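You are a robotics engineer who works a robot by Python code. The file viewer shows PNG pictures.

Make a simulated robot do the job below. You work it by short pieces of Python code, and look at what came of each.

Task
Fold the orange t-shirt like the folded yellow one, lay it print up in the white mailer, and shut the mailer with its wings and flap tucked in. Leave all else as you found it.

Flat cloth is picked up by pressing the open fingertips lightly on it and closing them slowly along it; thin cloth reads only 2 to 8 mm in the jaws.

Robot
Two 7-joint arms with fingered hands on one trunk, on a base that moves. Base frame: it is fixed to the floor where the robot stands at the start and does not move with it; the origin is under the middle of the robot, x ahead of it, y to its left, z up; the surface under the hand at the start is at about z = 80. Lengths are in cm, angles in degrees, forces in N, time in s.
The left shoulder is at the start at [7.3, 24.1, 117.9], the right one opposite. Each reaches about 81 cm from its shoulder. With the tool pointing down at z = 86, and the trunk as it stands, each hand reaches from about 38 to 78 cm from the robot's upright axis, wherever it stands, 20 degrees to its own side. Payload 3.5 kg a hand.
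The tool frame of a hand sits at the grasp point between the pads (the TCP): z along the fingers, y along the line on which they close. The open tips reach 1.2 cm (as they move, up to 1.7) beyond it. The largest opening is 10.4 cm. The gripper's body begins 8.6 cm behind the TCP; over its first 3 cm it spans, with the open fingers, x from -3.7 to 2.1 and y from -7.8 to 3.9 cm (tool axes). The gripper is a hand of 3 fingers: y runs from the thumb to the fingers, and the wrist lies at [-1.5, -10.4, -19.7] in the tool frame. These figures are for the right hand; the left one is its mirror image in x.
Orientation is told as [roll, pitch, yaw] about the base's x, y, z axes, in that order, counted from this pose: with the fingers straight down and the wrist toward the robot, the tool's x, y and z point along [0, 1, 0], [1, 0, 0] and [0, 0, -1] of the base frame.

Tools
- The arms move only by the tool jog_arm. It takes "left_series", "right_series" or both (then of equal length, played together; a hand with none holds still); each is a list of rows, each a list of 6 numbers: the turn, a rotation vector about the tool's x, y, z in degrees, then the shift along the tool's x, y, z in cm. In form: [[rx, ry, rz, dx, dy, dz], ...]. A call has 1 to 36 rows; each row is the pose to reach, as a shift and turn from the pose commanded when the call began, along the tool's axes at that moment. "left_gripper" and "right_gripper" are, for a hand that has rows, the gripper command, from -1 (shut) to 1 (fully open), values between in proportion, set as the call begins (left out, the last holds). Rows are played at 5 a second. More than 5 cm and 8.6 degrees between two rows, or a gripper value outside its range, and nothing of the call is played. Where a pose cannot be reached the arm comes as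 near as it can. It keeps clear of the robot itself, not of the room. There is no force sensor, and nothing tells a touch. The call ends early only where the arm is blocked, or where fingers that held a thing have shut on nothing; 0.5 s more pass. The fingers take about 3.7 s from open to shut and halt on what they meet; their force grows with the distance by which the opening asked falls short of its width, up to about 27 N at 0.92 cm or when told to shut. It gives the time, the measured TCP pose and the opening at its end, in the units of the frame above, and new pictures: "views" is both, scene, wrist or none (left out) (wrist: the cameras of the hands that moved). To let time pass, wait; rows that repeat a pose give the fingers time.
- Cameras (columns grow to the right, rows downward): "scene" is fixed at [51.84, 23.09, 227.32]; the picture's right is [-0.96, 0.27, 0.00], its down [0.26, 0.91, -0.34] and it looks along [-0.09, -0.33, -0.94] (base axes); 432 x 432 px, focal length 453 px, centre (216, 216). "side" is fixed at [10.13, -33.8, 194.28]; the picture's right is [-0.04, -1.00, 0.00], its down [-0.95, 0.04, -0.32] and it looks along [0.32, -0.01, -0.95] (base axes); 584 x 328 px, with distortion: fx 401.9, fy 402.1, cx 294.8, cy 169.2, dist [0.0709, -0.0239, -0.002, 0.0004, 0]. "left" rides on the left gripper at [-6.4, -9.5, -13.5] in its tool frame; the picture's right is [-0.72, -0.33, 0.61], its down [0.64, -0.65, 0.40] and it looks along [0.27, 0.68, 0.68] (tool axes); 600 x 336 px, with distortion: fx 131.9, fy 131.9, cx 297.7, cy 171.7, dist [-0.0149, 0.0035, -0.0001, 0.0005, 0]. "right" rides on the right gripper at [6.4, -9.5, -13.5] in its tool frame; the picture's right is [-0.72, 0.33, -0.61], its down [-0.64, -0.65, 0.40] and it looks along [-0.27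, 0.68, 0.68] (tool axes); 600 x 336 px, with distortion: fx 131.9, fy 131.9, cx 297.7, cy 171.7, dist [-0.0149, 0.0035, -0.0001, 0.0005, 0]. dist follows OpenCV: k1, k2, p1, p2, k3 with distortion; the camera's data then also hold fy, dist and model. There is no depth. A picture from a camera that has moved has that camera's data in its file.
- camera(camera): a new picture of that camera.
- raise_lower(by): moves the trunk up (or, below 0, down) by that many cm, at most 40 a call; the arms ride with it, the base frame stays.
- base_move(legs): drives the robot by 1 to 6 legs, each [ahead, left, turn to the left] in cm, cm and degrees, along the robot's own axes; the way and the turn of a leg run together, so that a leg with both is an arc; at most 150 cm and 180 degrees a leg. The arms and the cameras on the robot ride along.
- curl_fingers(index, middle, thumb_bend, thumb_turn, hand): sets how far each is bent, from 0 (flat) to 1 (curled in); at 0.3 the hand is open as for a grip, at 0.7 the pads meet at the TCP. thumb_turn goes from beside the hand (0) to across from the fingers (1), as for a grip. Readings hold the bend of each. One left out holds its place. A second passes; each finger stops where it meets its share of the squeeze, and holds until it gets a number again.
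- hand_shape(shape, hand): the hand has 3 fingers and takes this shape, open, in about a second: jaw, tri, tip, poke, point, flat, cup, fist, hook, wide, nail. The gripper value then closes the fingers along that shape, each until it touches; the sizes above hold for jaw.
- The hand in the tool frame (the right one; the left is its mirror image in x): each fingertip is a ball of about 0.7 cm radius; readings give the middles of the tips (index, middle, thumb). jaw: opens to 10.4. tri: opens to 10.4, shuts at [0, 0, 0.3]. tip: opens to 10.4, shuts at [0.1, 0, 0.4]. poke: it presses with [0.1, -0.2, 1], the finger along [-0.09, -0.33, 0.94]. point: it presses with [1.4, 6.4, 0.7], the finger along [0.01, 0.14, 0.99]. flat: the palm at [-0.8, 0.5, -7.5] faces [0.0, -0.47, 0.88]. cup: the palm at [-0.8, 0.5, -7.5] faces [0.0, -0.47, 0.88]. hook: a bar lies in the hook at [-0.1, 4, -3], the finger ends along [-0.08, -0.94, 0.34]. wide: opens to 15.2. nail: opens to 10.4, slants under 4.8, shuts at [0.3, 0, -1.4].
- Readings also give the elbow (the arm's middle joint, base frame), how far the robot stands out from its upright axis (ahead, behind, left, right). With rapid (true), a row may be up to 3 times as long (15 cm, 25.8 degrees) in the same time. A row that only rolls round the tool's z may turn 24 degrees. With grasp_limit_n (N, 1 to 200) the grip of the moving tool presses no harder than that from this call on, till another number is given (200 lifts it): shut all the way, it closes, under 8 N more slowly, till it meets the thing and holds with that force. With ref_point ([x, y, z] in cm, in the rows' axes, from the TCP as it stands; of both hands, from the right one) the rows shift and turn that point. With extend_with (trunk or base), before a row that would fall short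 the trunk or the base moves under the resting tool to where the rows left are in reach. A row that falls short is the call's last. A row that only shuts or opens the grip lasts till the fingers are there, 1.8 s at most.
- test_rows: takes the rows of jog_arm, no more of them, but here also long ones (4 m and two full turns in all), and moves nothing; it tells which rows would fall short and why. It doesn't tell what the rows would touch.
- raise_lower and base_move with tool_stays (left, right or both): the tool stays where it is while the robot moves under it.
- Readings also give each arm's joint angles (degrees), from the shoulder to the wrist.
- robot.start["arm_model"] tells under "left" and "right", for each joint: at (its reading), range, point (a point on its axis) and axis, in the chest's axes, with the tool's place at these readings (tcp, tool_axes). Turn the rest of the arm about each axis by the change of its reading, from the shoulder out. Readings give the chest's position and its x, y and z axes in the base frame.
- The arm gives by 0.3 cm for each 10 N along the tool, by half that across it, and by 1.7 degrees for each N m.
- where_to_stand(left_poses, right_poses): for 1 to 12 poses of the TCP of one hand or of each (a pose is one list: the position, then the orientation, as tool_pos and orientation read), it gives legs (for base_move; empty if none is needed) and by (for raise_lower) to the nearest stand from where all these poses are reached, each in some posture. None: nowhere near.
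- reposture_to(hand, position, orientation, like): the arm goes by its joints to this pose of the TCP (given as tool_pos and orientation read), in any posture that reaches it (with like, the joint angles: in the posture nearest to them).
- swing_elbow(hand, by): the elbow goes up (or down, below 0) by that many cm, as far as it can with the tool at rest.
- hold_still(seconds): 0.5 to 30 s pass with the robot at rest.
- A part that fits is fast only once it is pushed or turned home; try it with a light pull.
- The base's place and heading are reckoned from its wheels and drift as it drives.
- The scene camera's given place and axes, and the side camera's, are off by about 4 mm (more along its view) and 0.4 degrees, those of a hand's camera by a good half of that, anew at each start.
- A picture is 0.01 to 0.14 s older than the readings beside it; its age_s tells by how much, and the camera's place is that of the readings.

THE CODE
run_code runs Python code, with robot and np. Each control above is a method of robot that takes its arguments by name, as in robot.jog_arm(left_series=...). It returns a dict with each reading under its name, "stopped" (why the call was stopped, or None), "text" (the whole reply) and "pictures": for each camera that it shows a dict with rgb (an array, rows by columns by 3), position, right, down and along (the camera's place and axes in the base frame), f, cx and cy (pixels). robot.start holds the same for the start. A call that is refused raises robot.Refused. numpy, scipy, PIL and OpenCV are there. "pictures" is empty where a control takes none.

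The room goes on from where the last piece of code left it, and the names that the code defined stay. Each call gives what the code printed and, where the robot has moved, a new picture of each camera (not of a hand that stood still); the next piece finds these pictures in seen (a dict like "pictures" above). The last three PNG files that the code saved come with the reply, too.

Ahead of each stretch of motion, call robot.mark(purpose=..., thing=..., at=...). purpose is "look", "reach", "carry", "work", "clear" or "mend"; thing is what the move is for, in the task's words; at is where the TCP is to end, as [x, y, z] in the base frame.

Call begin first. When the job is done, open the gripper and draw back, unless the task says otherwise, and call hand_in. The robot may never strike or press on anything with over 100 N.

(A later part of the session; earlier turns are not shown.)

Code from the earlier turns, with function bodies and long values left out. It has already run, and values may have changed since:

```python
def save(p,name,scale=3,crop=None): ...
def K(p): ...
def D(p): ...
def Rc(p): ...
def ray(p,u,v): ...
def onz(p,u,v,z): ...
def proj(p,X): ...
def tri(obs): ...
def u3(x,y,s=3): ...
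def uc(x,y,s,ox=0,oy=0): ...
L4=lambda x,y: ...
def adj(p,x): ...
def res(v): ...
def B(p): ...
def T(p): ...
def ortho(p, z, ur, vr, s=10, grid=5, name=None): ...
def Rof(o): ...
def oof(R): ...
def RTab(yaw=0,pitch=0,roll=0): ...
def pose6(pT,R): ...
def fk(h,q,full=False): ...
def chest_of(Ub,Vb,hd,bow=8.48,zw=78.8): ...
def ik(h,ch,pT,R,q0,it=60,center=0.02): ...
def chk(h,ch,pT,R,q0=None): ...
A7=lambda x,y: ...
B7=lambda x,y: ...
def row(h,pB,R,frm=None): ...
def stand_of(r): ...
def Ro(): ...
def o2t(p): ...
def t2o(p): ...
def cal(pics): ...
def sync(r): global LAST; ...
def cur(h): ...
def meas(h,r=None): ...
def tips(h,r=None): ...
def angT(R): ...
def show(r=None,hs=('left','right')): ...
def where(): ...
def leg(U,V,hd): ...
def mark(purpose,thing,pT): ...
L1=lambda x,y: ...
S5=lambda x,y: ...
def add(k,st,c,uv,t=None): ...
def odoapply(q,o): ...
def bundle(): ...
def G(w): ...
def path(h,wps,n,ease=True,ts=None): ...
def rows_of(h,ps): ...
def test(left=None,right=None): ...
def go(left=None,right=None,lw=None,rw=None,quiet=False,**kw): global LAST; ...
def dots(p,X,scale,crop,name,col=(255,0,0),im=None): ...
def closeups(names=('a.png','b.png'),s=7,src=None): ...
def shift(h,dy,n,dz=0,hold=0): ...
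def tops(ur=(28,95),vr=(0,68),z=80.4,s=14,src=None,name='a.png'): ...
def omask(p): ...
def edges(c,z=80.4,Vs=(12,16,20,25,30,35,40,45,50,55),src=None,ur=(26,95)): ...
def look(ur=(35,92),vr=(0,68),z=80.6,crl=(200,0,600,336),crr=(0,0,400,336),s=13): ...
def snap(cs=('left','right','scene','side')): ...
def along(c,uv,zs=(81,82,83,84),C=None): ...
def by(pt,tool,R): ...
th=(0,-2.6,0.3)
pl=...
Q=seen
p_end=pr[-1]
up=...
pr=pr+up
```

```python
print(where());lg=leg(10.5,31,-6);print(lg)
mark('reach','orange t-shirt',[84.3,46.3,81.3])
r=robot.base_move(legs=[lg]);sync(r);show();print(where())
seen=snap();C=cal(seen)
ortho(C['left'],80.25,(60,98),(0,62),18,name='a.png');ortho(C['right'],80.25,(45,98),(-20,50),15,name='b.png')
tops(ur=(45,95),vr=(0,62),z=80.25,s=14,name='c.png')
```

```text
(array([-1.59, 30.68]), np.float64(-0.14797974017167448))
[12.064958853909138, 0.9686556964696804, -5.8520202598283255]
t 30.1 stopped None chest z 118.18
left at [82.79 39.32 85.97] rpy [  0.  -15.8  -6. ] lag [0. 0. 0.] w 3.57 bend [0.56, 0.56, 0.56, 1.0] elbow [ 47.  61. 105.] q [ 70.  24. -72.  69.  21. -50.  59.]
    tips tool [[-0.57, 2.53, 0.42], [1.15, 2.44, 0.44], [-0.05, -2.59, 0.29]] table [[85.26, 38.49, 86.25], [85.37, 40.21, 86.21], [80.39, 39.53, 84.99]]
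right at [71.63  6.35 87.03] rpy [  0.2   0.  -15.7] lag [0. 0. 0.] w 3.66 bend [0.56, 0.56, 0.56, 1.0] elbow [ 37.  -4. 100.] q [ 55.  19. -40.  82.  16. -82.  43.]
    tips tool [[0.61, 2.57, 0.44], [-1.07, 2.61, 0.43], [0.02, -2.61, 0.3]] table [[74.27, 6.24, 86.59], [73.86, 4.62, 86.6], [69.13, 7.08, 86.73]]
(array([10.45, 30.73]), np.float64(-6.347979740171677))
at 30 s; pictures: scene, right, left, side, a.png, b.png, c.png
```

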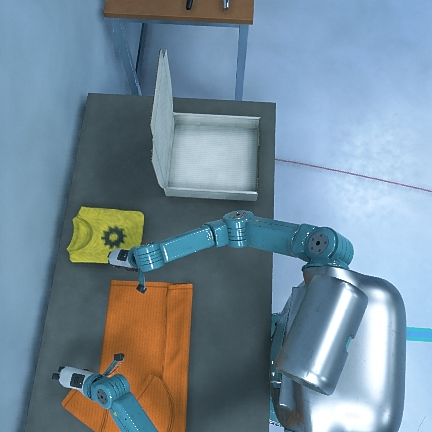

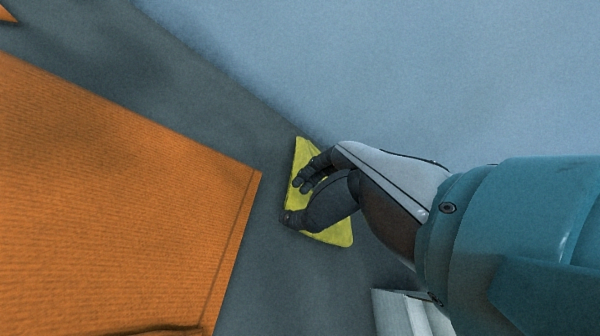

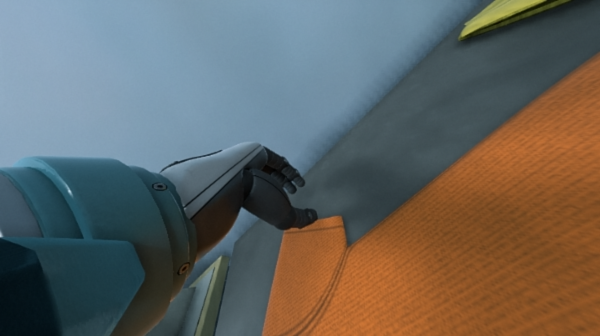

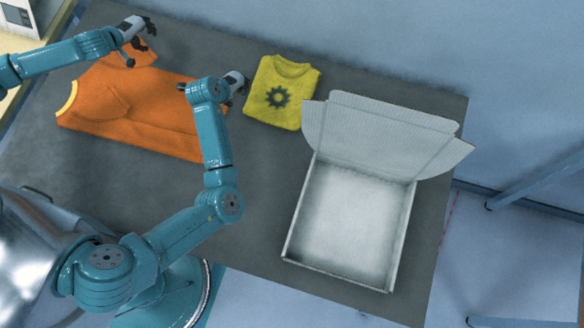

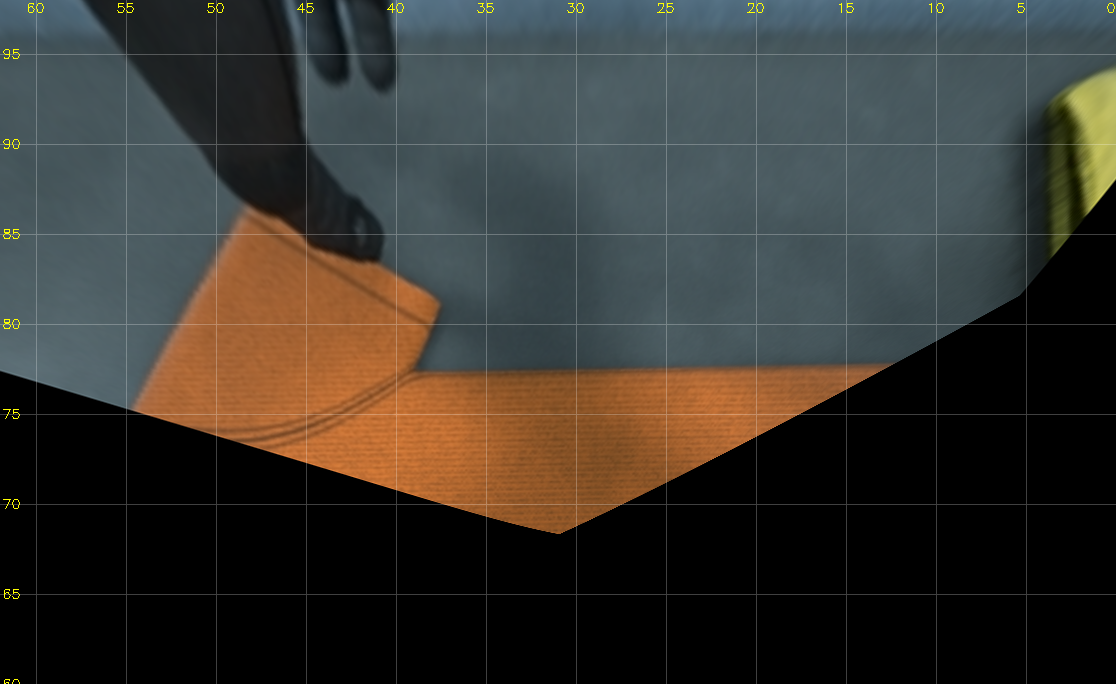

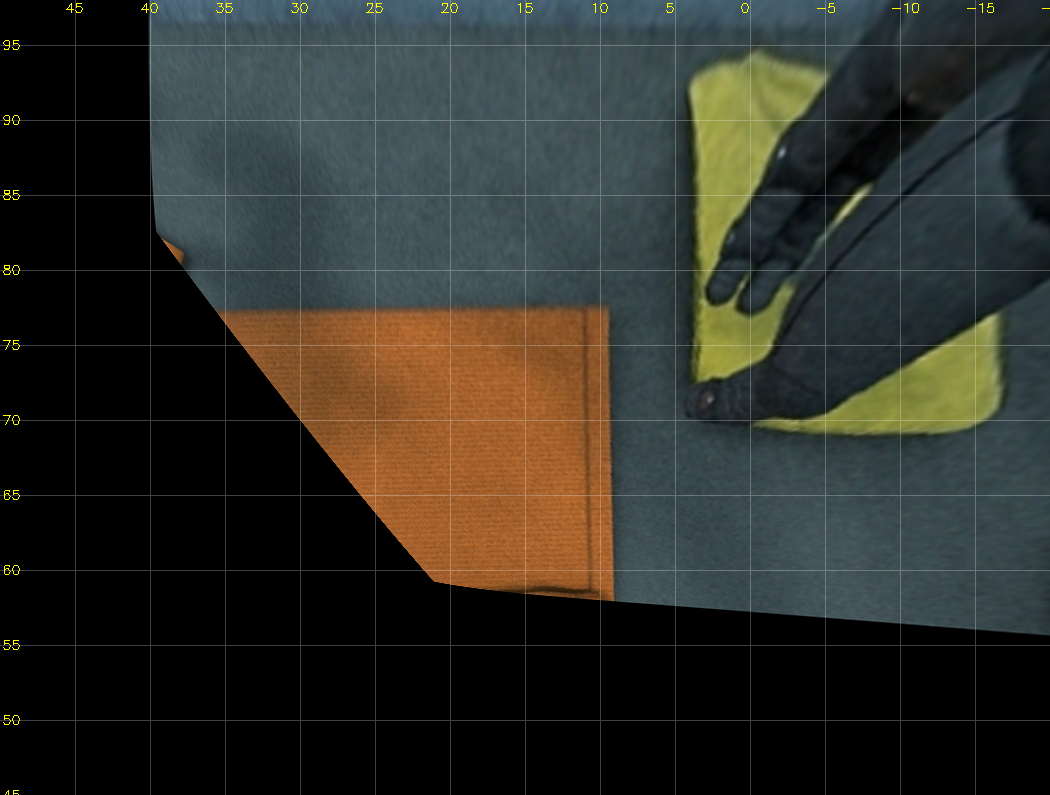

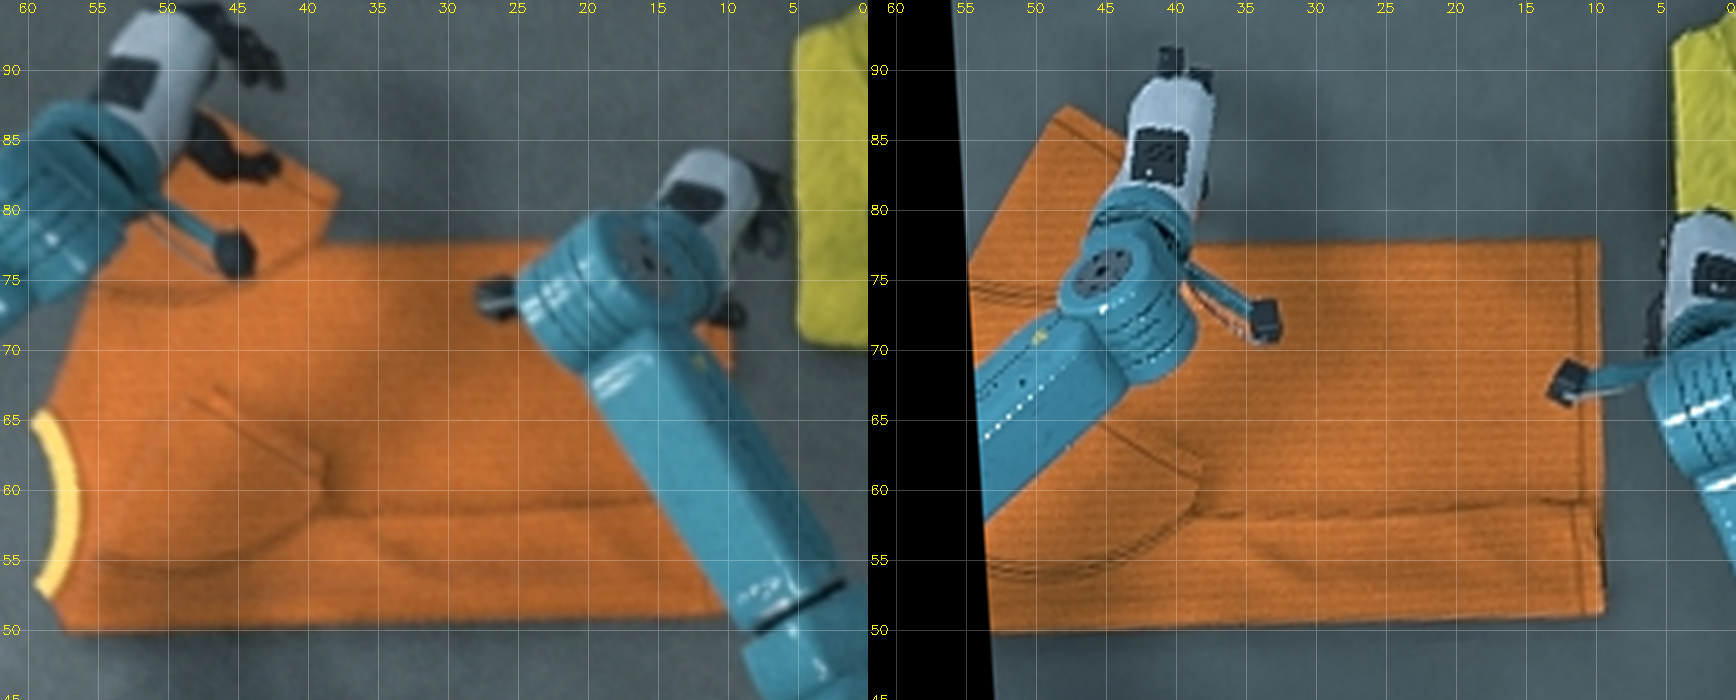

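```python
RL=RTab(-4);RR=RTab(-15)
pl=path('left',[([83.5,45.4,84.2],RTab(-4,-2)),([83.6,46.4,82.4],RL),([83.6,46.4,81.17],RL)],10,ts=[2,2.8,3.6])
pr=path('right',[([74.4,11.2,84.4],RR),([74.85,12,82.4],RR),([74.85,12,81.2],RR)],10,ts=[2,2.8,3.6])
if test(pl,pr):
    r=go(pl,pr,3.0,3.0,views='wrist');closeups(src=r['pictures'])
```

```text
['every row is in reach']
t 32.5 stopped None chest z 118.21
left at [83.63 46.38 81.34] rpy [ 0.  -0.1 -3.9] lag [ 0.03 -0.02  0.17] w 3.12 bend [0.59, 0.58, 0.58, 1.0] elbow [ 48.  59. 107.] q [ 73.  21. -69.  45.  46. -48.  32.]
    tips tool [[-0.64, 2.18, 0.44], [1.15, 2.19, 0.38], [-0.04, -2.24, 0.3]] table [[85.76, 45.59, 80.9], [85.89, 47.38, 80.96], [81.39, 46.5, 81.04]]
right at [74.87 12.02 81.4 ] rpy [  0.2  -0.1 -15.3] lag [0.02 0.02 0.2 ] w 3.09 bend [0.59, 0.59, 0.58, 1.0] elbow [ 39.   2. 100.] q [ 58.   7. -44.  62.  10. -71.  46.]
    tips tool [[0.57, 2.18, 0.43], [-1.11, 2.18, 0.47], [0.0, -2.26, 0.27]] table [[77.13, 11.99, 80.98], [76.68, 10.37, 80.93], [72.7, 12.61, 81.13]]
at 32 s; pictures: scene, right, left, side, a.png, b.png
```

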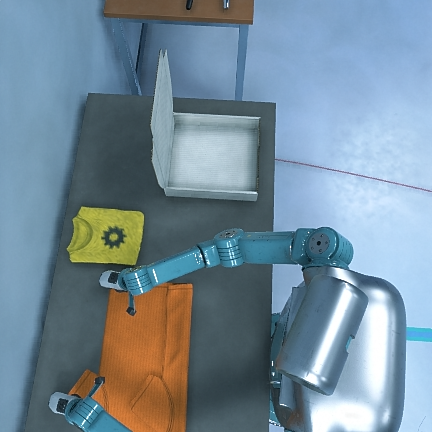

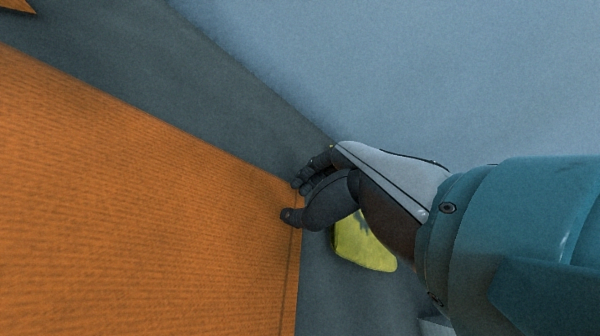

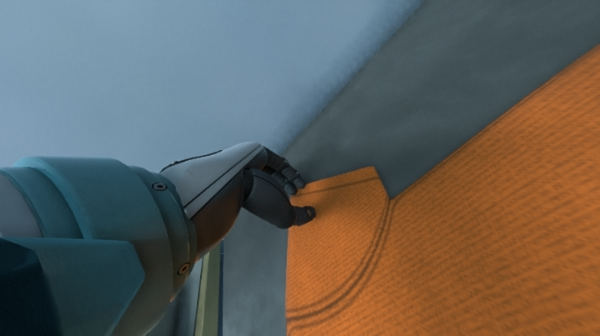

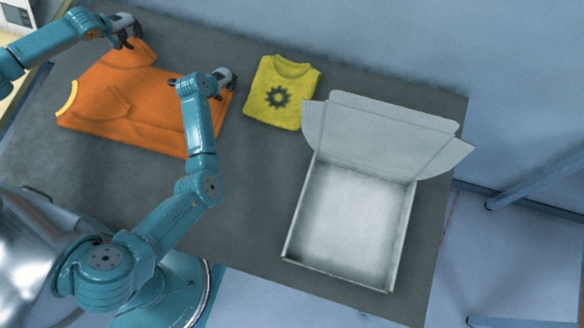

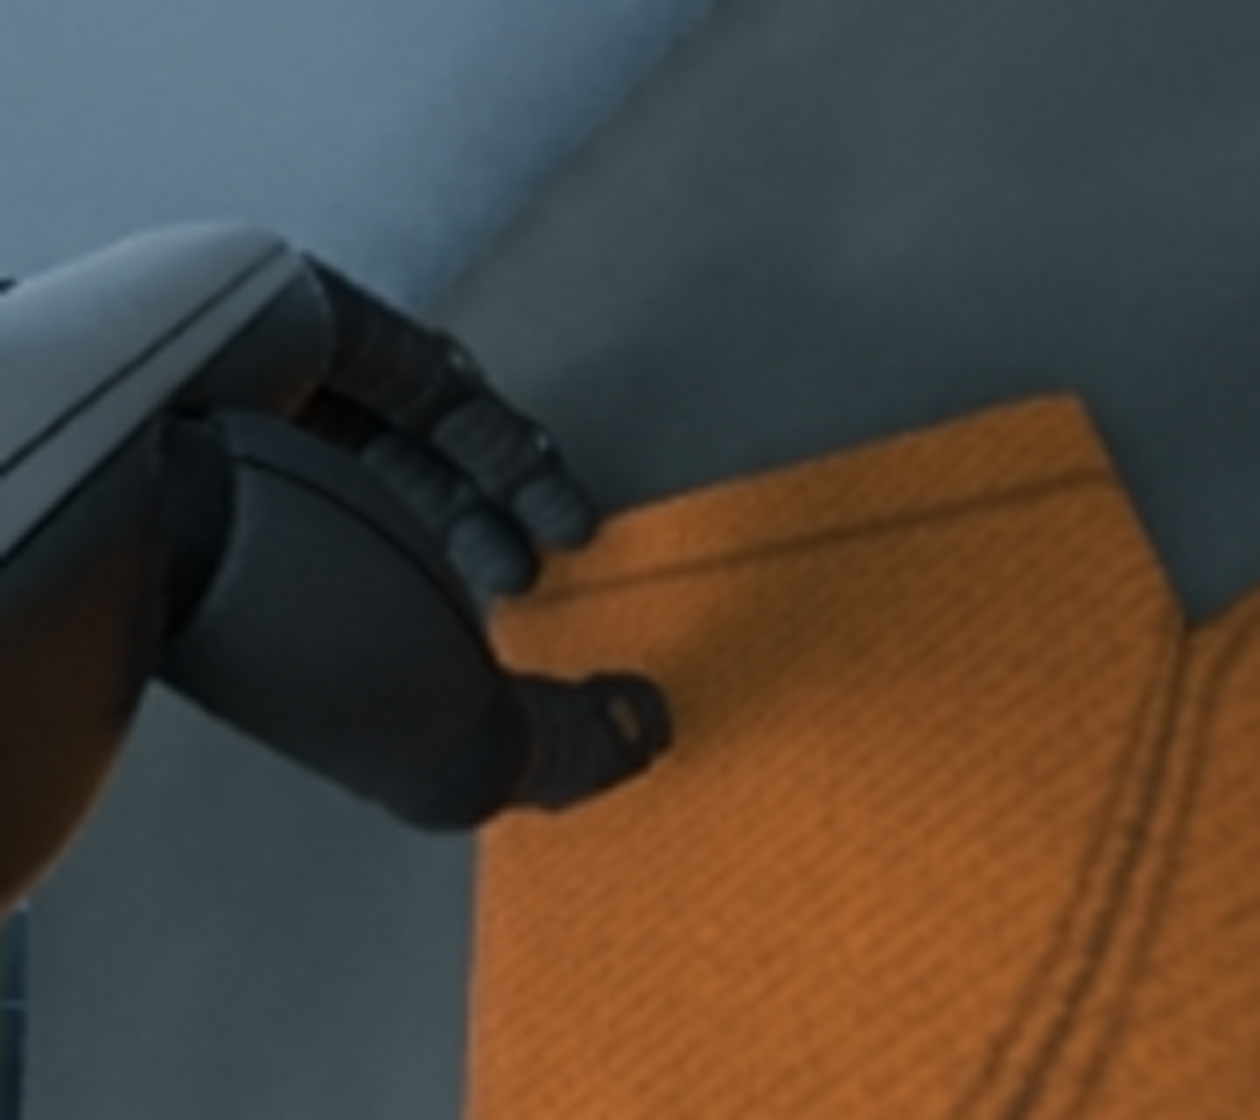

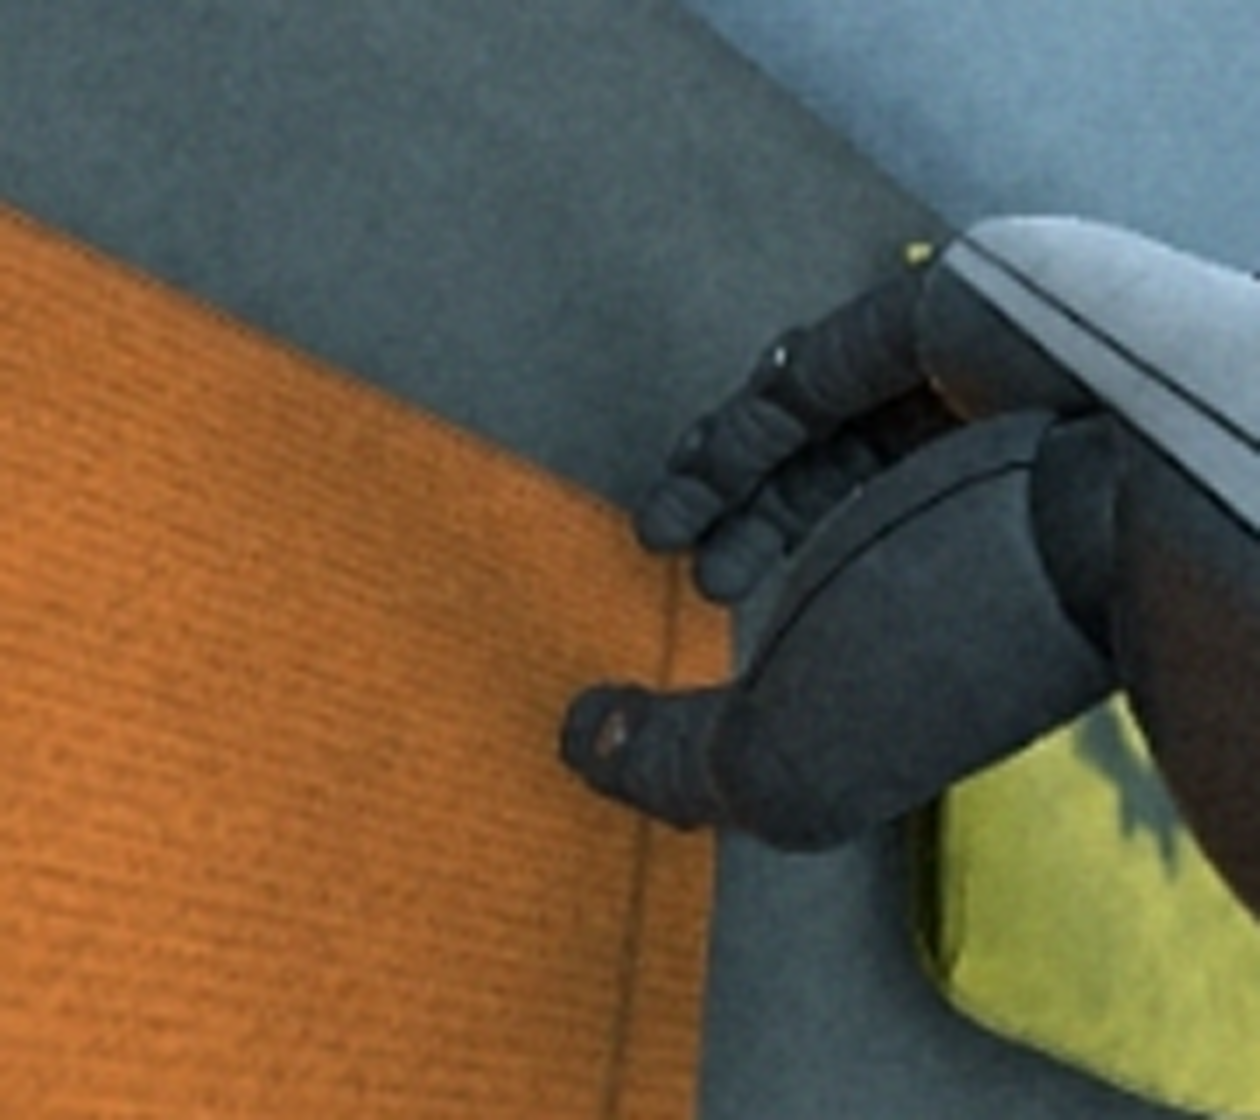

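```python
r=go(shift('left',-1.3,4,0,3),shift('right',-1.3,4,0,3),0,0)
seen=snap();closeups();tops(ur=(45,95),vr=(0,62),z=80.6,s=14,name='c.png')
for c in('side','scene'): edges(c,z=80.7)
```

```text
t 34.3 stopped None chest z 118.2
left at [82.32 46.5  81.4 ] rpy [ 0.  -0.1 -3.9] lag [0.01 0.01 0.23] w 0.0 bend [0.7, 0.71, 0.7, 1.0] elbow [ 47.  61. 106.] q [ 72.  24. -69.  52.  44. -51.  37.]
    tips tool [[-0.6, 0.28, 0.47], [1.05, 0.04, 0.52], [-0.04, -1.1, 0.43]] table [[82.55, 45.89, 80.93], [82.43, 47.55, 80.88], [81.22, 46.54, 80.97]]
right at [73.62 12.39 81.49] rpy [  0.3  -0.1 -15.2] lag [0.02 0.06 0.29] w 0.0 bend [0.69, 0.71, 0.7, 1.0] elbow [38.  1. 99.] q [ 55.   8. -44.  68.  10. -73.  47.]
    tips tool [[0.71, 0.41, 0.49], [-1.15, 0.21, 0.47], [-0.06, -1.14, 0.36]] table [[74.2, 12.97, 81.0], [73.52, 11.23, 81.01], [72.5, 12.64, 81.13]]
side [(12.0, 63.0, 72.7), (16.0, 50.8, 71.4), (20.0, 50.8, 58.6), (25.0, 50.7, 67.2), (30.0, 50.6, 77.3), (35.0, 50.5, 77.2), (40.0, 50.3, 82.0), (45.0, 50.2, 83.3), (50.0, 50.0, 81.8), (55.0, 49.8, 74.5)]
scene [(12.0, 50.9, 62.2), (16.0, 50.9, 75.8), (20.0, 50.8, 76.5), (25.0, 50.7, 77.0), (30.0, 50.6, 77.3), (35.0, 50.5, 77.3), (40.0, 50.3, 82.0), (45.0, 50.1, 82.1), (50.0, 50.0, 71.5), (55.0, None, None)]
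at 35 s; pictures: scene, right, left, side, a.png, b.png, c.png
```

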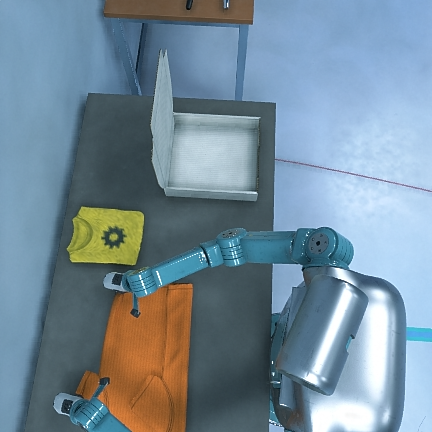

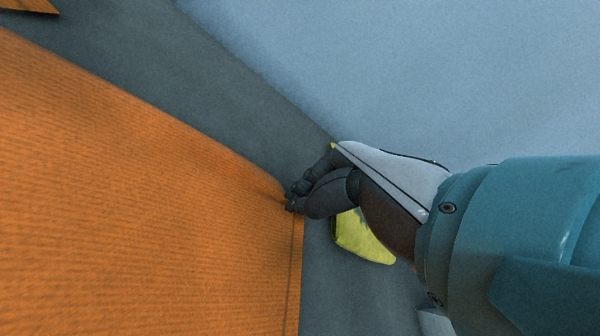

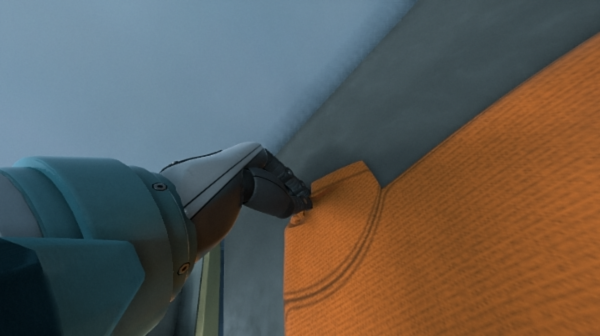

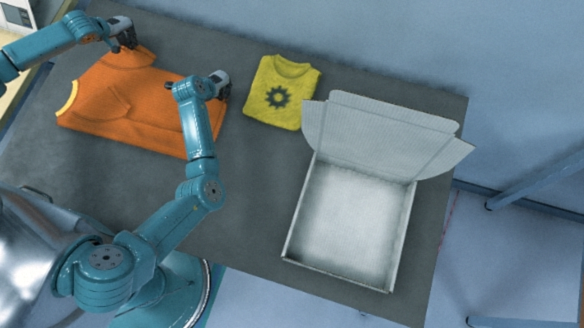

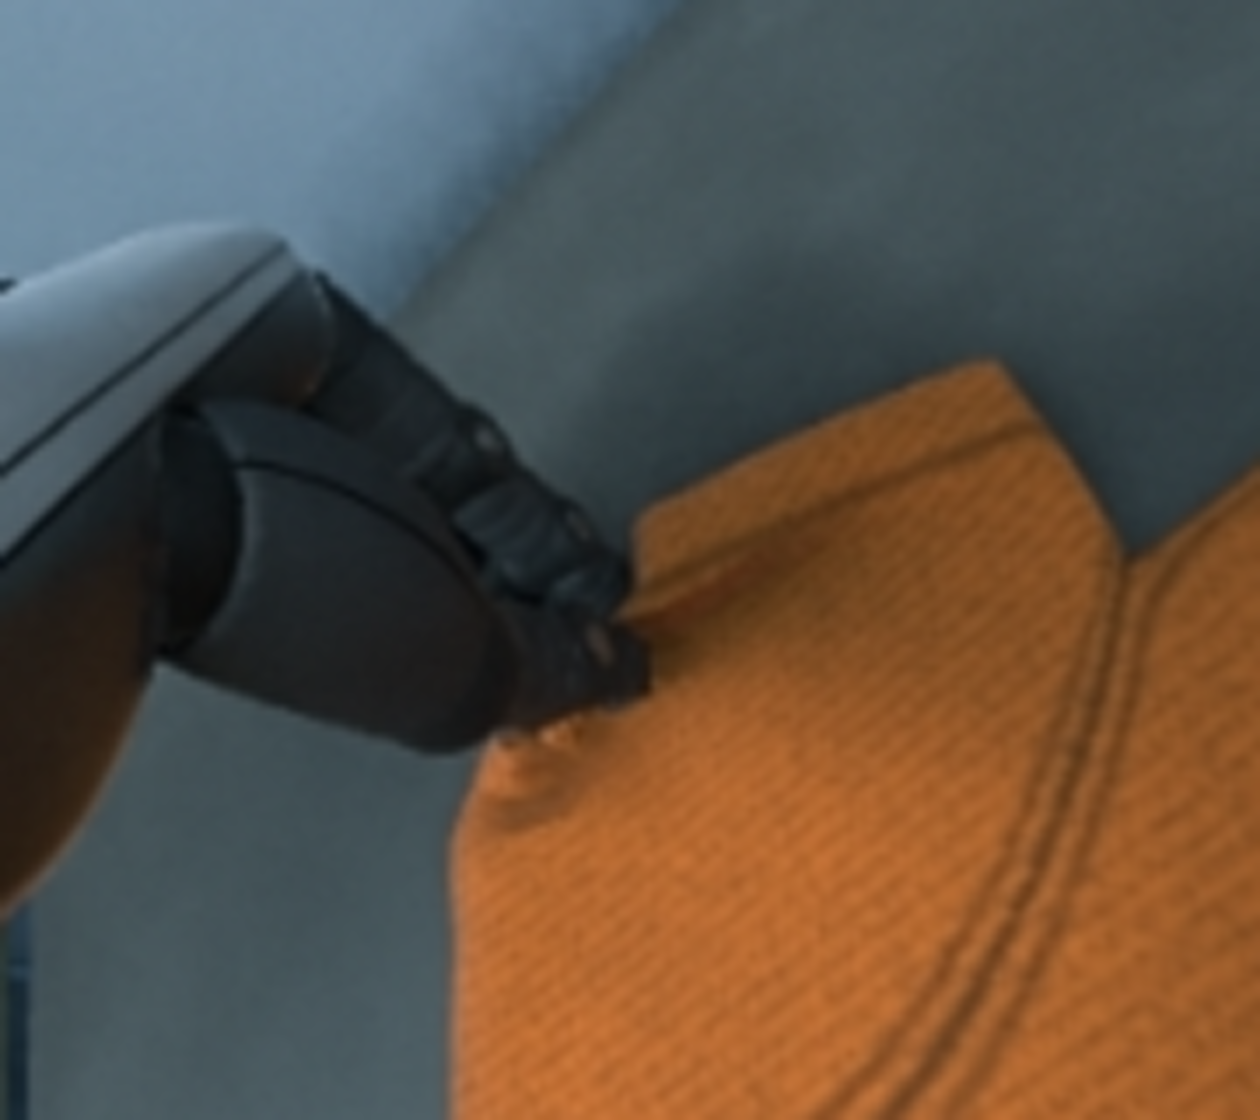

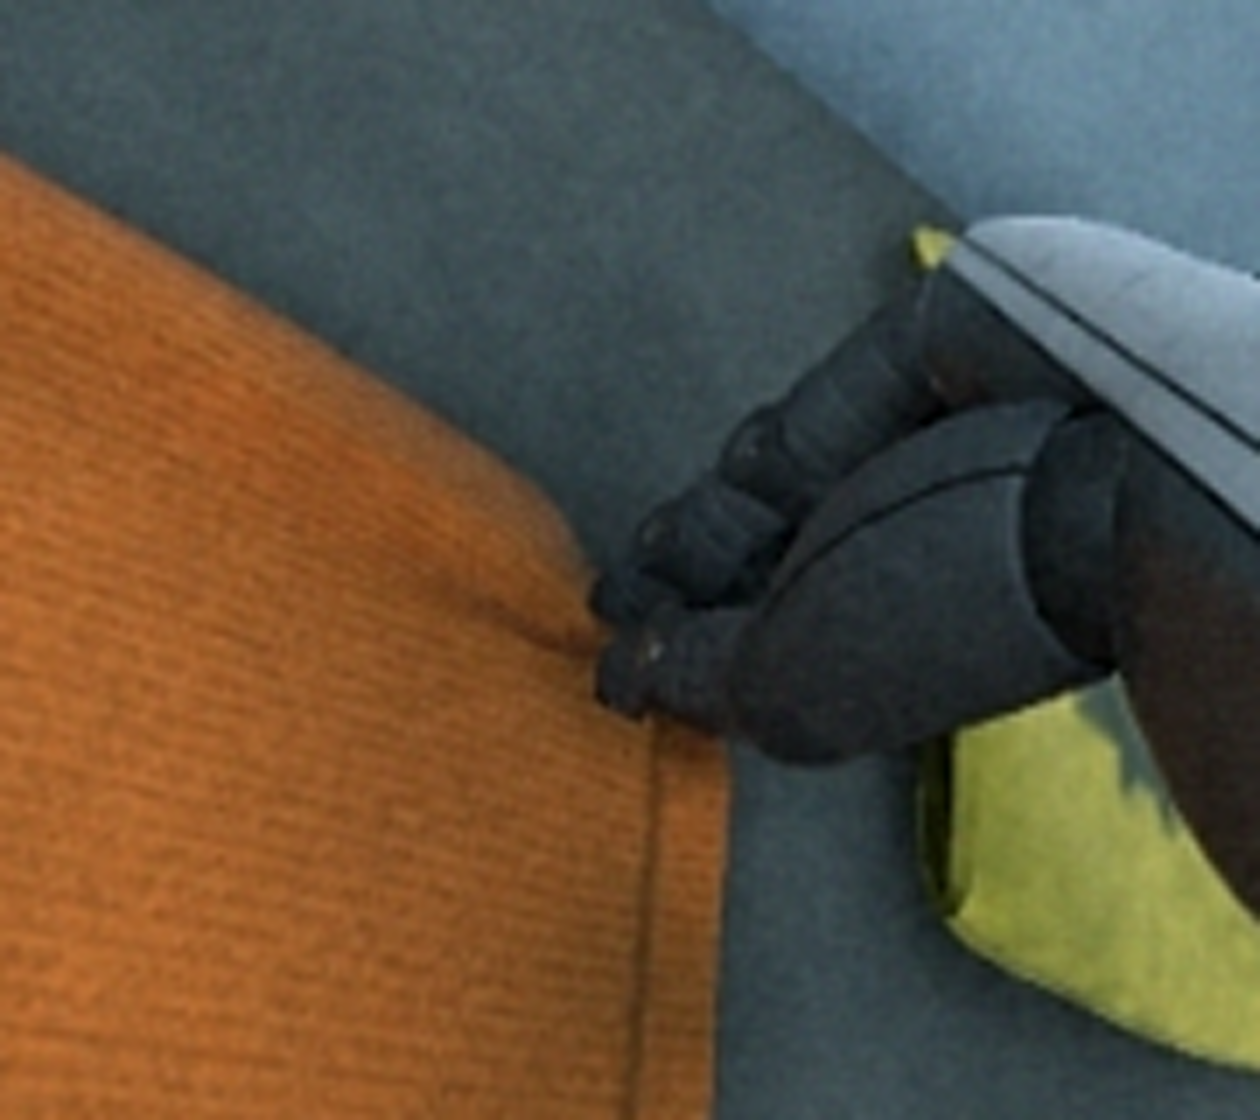

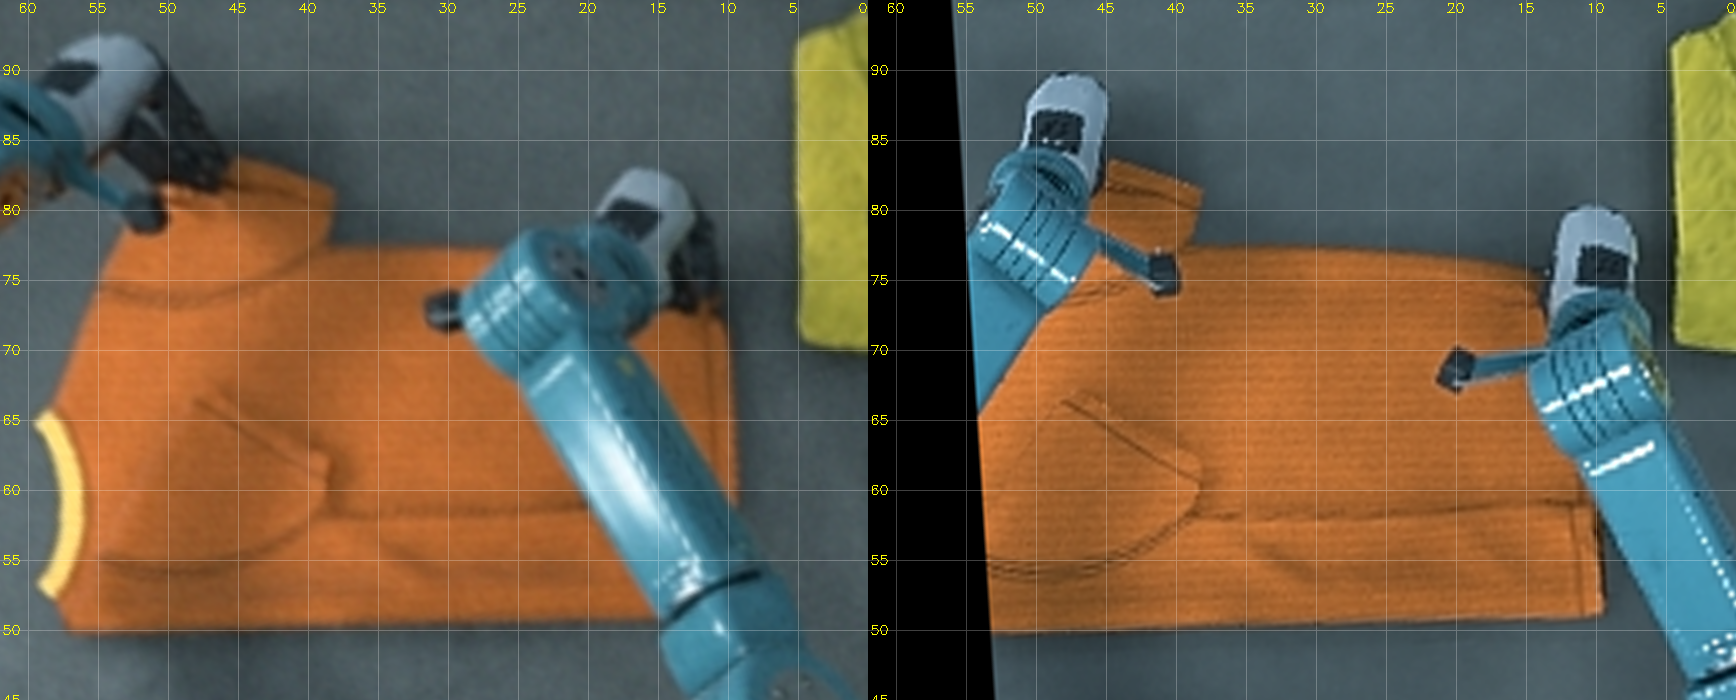

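```python
pl=path('left',[([79.7,46.5,85],RTab(-4,-2)),([75.5,46.5,88.8],RTab(-3,-5)),([70.2,46.5,91],RTab(-2,-10)),([65,46.5,89.2],RTab(0,-16)),([60.7,46.5,86],RTab(0,-22)),([58.4,46.5,83.8],RTab(0,-25))],20,ts=[1,2,3,4,5,6])
pr=path('right',[([73.1,12.3,82.7],RTab(-13,-2)),([72.0,12.2,83.8],RTab(-10,-6)),([70.6,12.1,84.5],RTab(-6,-12)),([69.2,12,84.4],RTab(-2,-19)),([68.1,11.9,83.8],RTab(2,-26)),([67.4,11.9,83.2],RTab(4,-30))],20,ts=[1,2,3,4,5,6])
if test(pl,pr):
    mark('work','orange t-shirt',pl[-1][0]);r=go(pl,pr)
    seen=snap();look(ur=(42,85),vr=(0,62),s=14,z=81)
    for c in('side','scene'): edges(c,z=81)
```

```text
['every row is in reach']
t 39.3 stopped None chest z 118.26
left at [58.46 46.46 83.81] rpy [  0.2 -25.1  -0. ] lag [ 0.06 -0.04  0.01] w 0.0 bend [0.7, 0.73, 0.7, 1.0] elbow [ 35.  75. 102.] q [ 46.  54. -81. 130. -18. -81.  92.]
    tips tool [[-0.65, 0.21, 0.39], [1.17, -0.35, 0.2], [-0.08, -1.05, 0.3]] table [[58.81, 45.81, 83.54], [58.22, 47.63, 83.48], [57.63, 46.38, 83.09]]
right at [67.46 11.89 83.23] rpy [ -0.1 -29.8   3.9] lag [ 0.06 -0.01  0.03] w 0.0 bend [0.71, 0.71, 0.7, 1.0] elbow [27. -8. 94.] q [ 32.  29. -46. 103. -12. -48.  54.]
    tips tool [[0.62, 0.04, 0.26], [-1.07, 0.09, 0.35], [-0.13, -0.89, 0.4]] table [[67.58, 12.52, 83.02], [67.78, 10.84, 82.97], [66.89, 11.72, 82.44]]
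side [(12.0, 65.5, 65.8), (16.0, None, None), (20.0, 50.6, 70.3), (25.0, 50.4, 70.1), (30.0, 50.4, 69.7), (35.0, 50.3, 69.6), (40.0, 50.3, 69.6), (45.0, 50.2, 69.7), (50.0, 50.0, 69.9), (55.0, 63.5, 70.1)]
scene [(12.0, 50.9, 70.4), (16.0, 53.4, 70.3), (20.0, 50.7, 70.2), (25.0, 50.5, 69.9), (30.0, 50.4, 69.7), (35.0, 50.4, 69.6), (40.0, 50.3, 69.5), (45.0, 50.3, 69.6), (50.0, 59.7, 69.7), (55.0, None, None)]
at 39 s; pictures: scene, right, left, side, c.png, a.png, b.png
```

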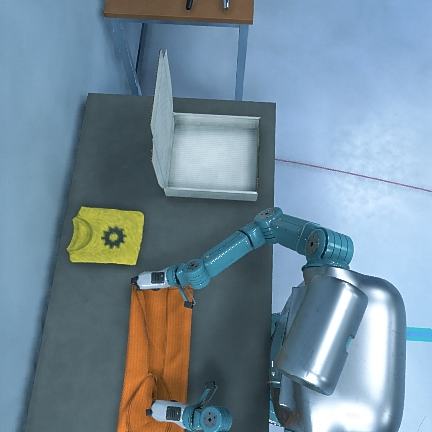

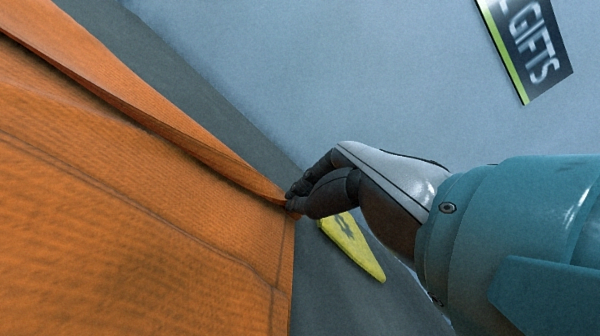

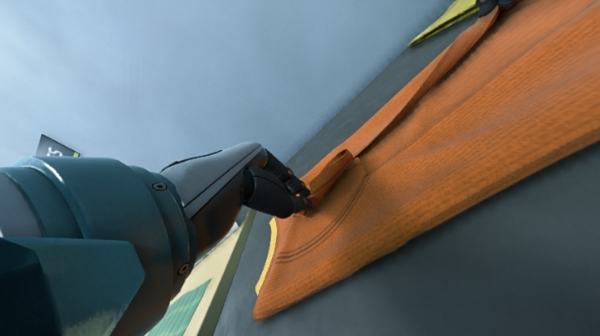

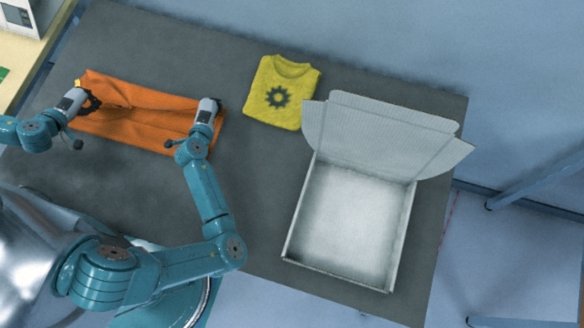

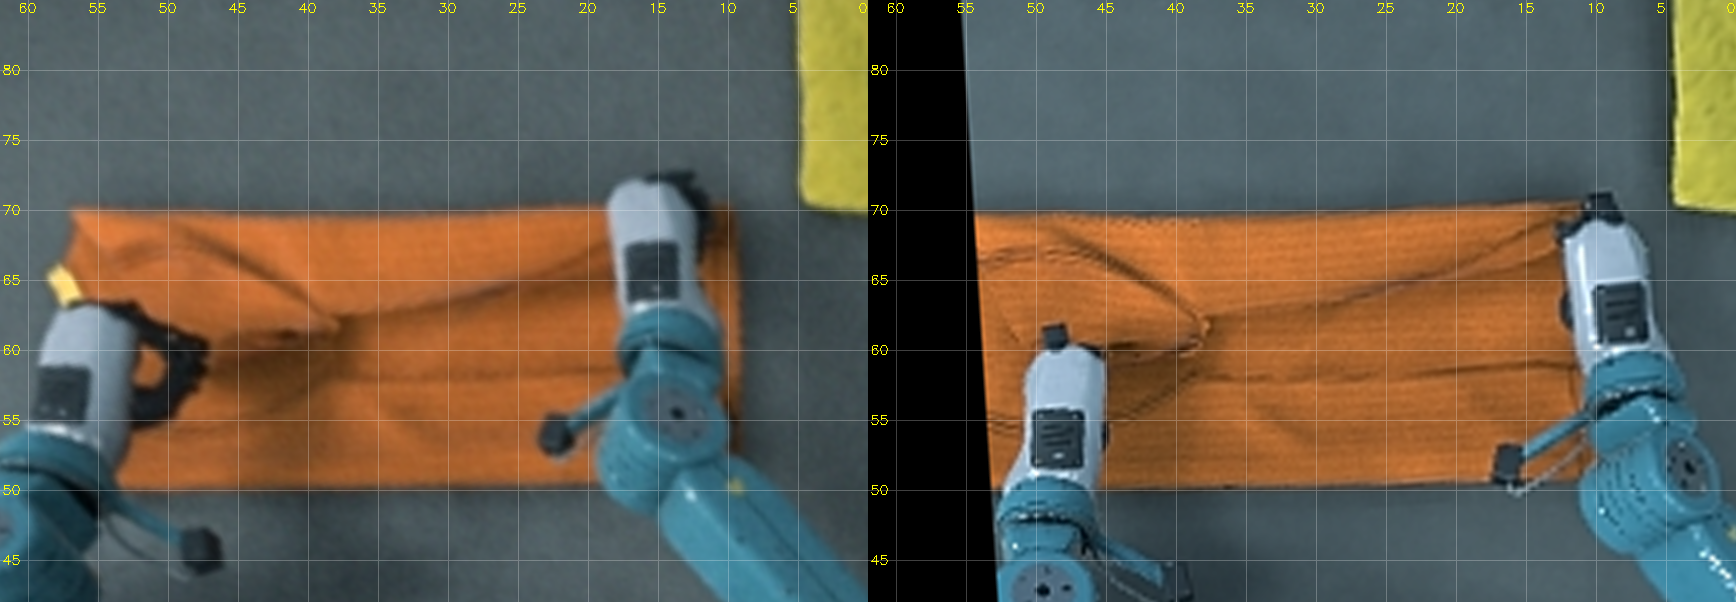

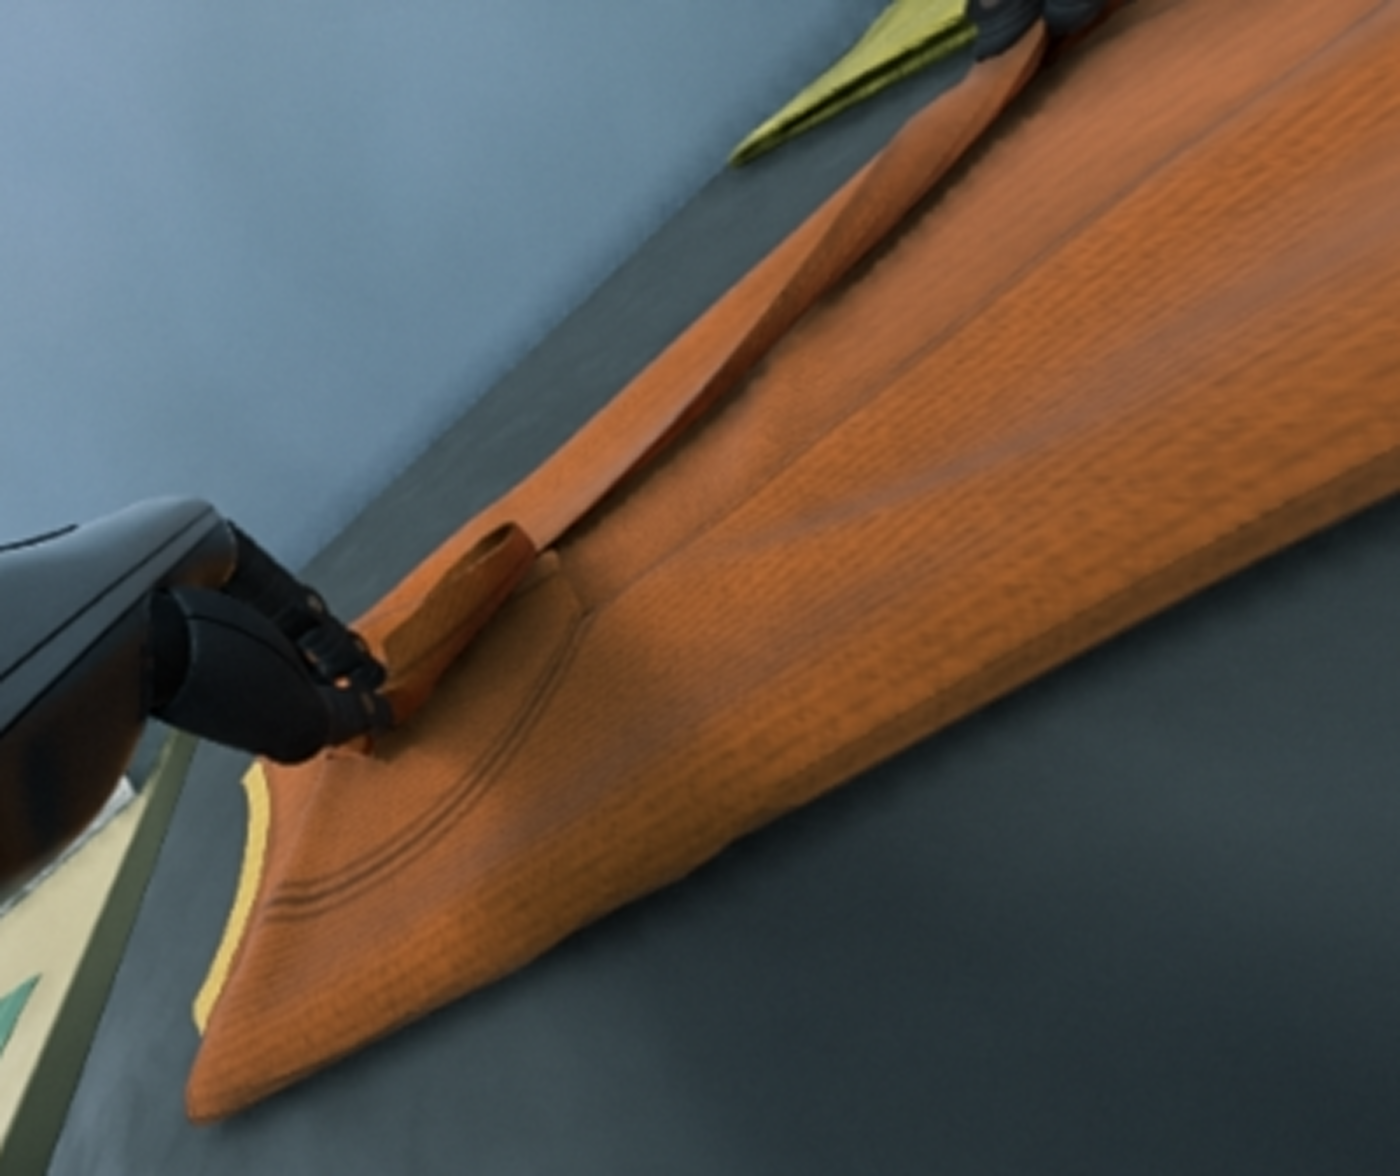

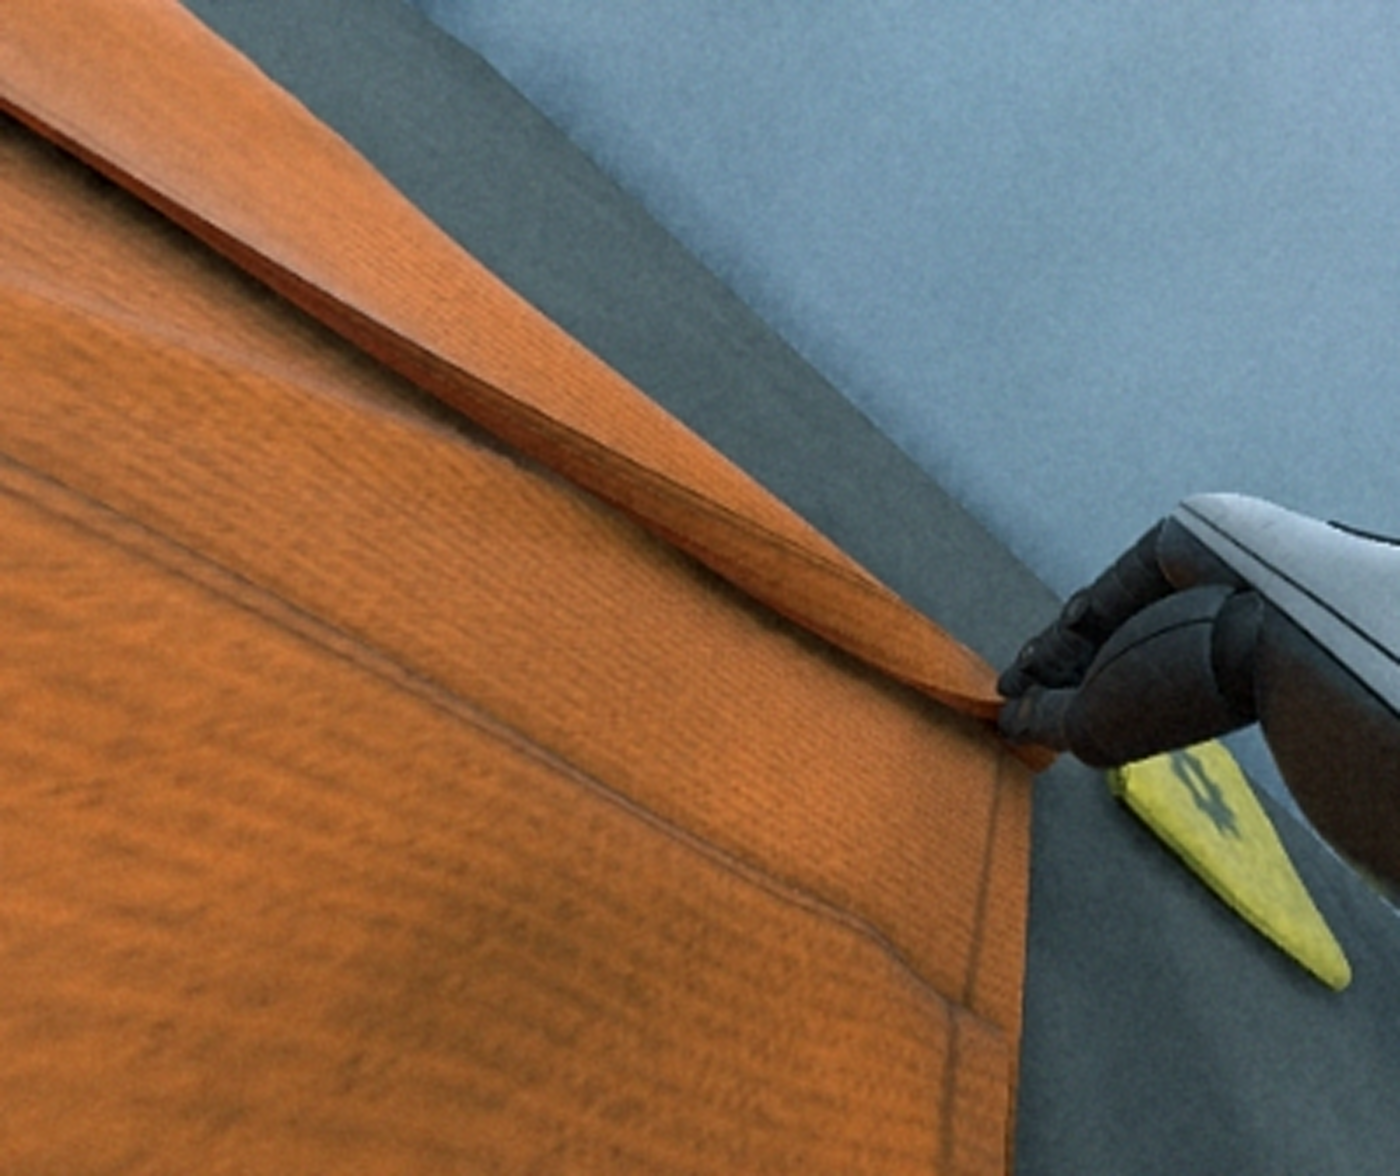

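```python
mark('clear','orange t-shirt',[57.4,46.5,83.7])
pl=path('left',[([57.4,46.5,83.7],RTab(0,-25))],6,ease=False)
pr=path('right',[([66.4,11.9,83.2],RTab(4,-30))],6,ease=False)
r=go(pl,pr,3.4,3.4)
seen=snap();save(seen['left'],'a.png',7,(230,100,430,260));save(seen['right'],'b.png',7,(150,100,350,260));tops(ur=(42,80),vr=(0,62),s=14,z=81.5,name='c.png')
for c in('side','scene'): edges(c,z=81)
```

```text
t 41.0 stopped None chest z 118.26
left at [57.45 46.46 83.75] rpy [  0.2 -25.1  -0. ] lag [ 0.05 -0.04  0.05] w 3.6 bend [0.57, 0.57, 0.56, 1.0] elbow [ 35.  75. 102.] q [ 44.  54. -81. 132. -20. -82.  92.]
    tips tool [[-0.58, 2.37, 0.43], [1.11, 2.42, 0.37], [-0.02, -2.56, 0.35]] table [[59.78, 45.88, 84.36], [59.8, 47.57, 84.45], [55.28, 46.45, 82.35]]
right at [66.38 11.94 83.26] rpy [ -0.1 -29.8   3.9] lag [-0.02  0.04  0.06] w 3.6 bend [0.57, 0.57, 0.55, 1.0] elbow [26. -8. 93.] q [ 31.  29. -46. 105. -12. -49.  54.]
    tips tool [[0.61, 2.37, 0.47], [-1.12, 2.37, 0.33], [-0.05, -2.6, 0.3]] table [[68.63, 12.7, 84.03], [68.67, 10.97, 84.15], [64.29, 11.75, 81.71]]
side [(12.0, 66.1, 69.7), (16.0, None, None), (20.0, 50.8, 70.4), (25.0, 50.4, 70.2), (30.0, 50.4, 70.0), (35.0, 50.3, 69.9), (40.0, 50.3, 69.9), (45.0, 50.2, 70.0), (50.0, 50.0, 70.2), (55.0, 64.2, 70.3)]
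scene [(12.0, 51.5, 59.9), (16.0, 52.2, 70.4), (20.0, 50.7, 70.3), (25.0, 50.5, 70.1), (30.0, 50.4, 69.9), (35.0, 50.4, 69.8), (40.0, 50.3, 69.7), (45.0, 50.3, 69.8), (50.0, 58.7, 70.0), (55.0, None, None)]
at 41 s; pictures: scene, right, left, side, a.png, b.png, c.png
```

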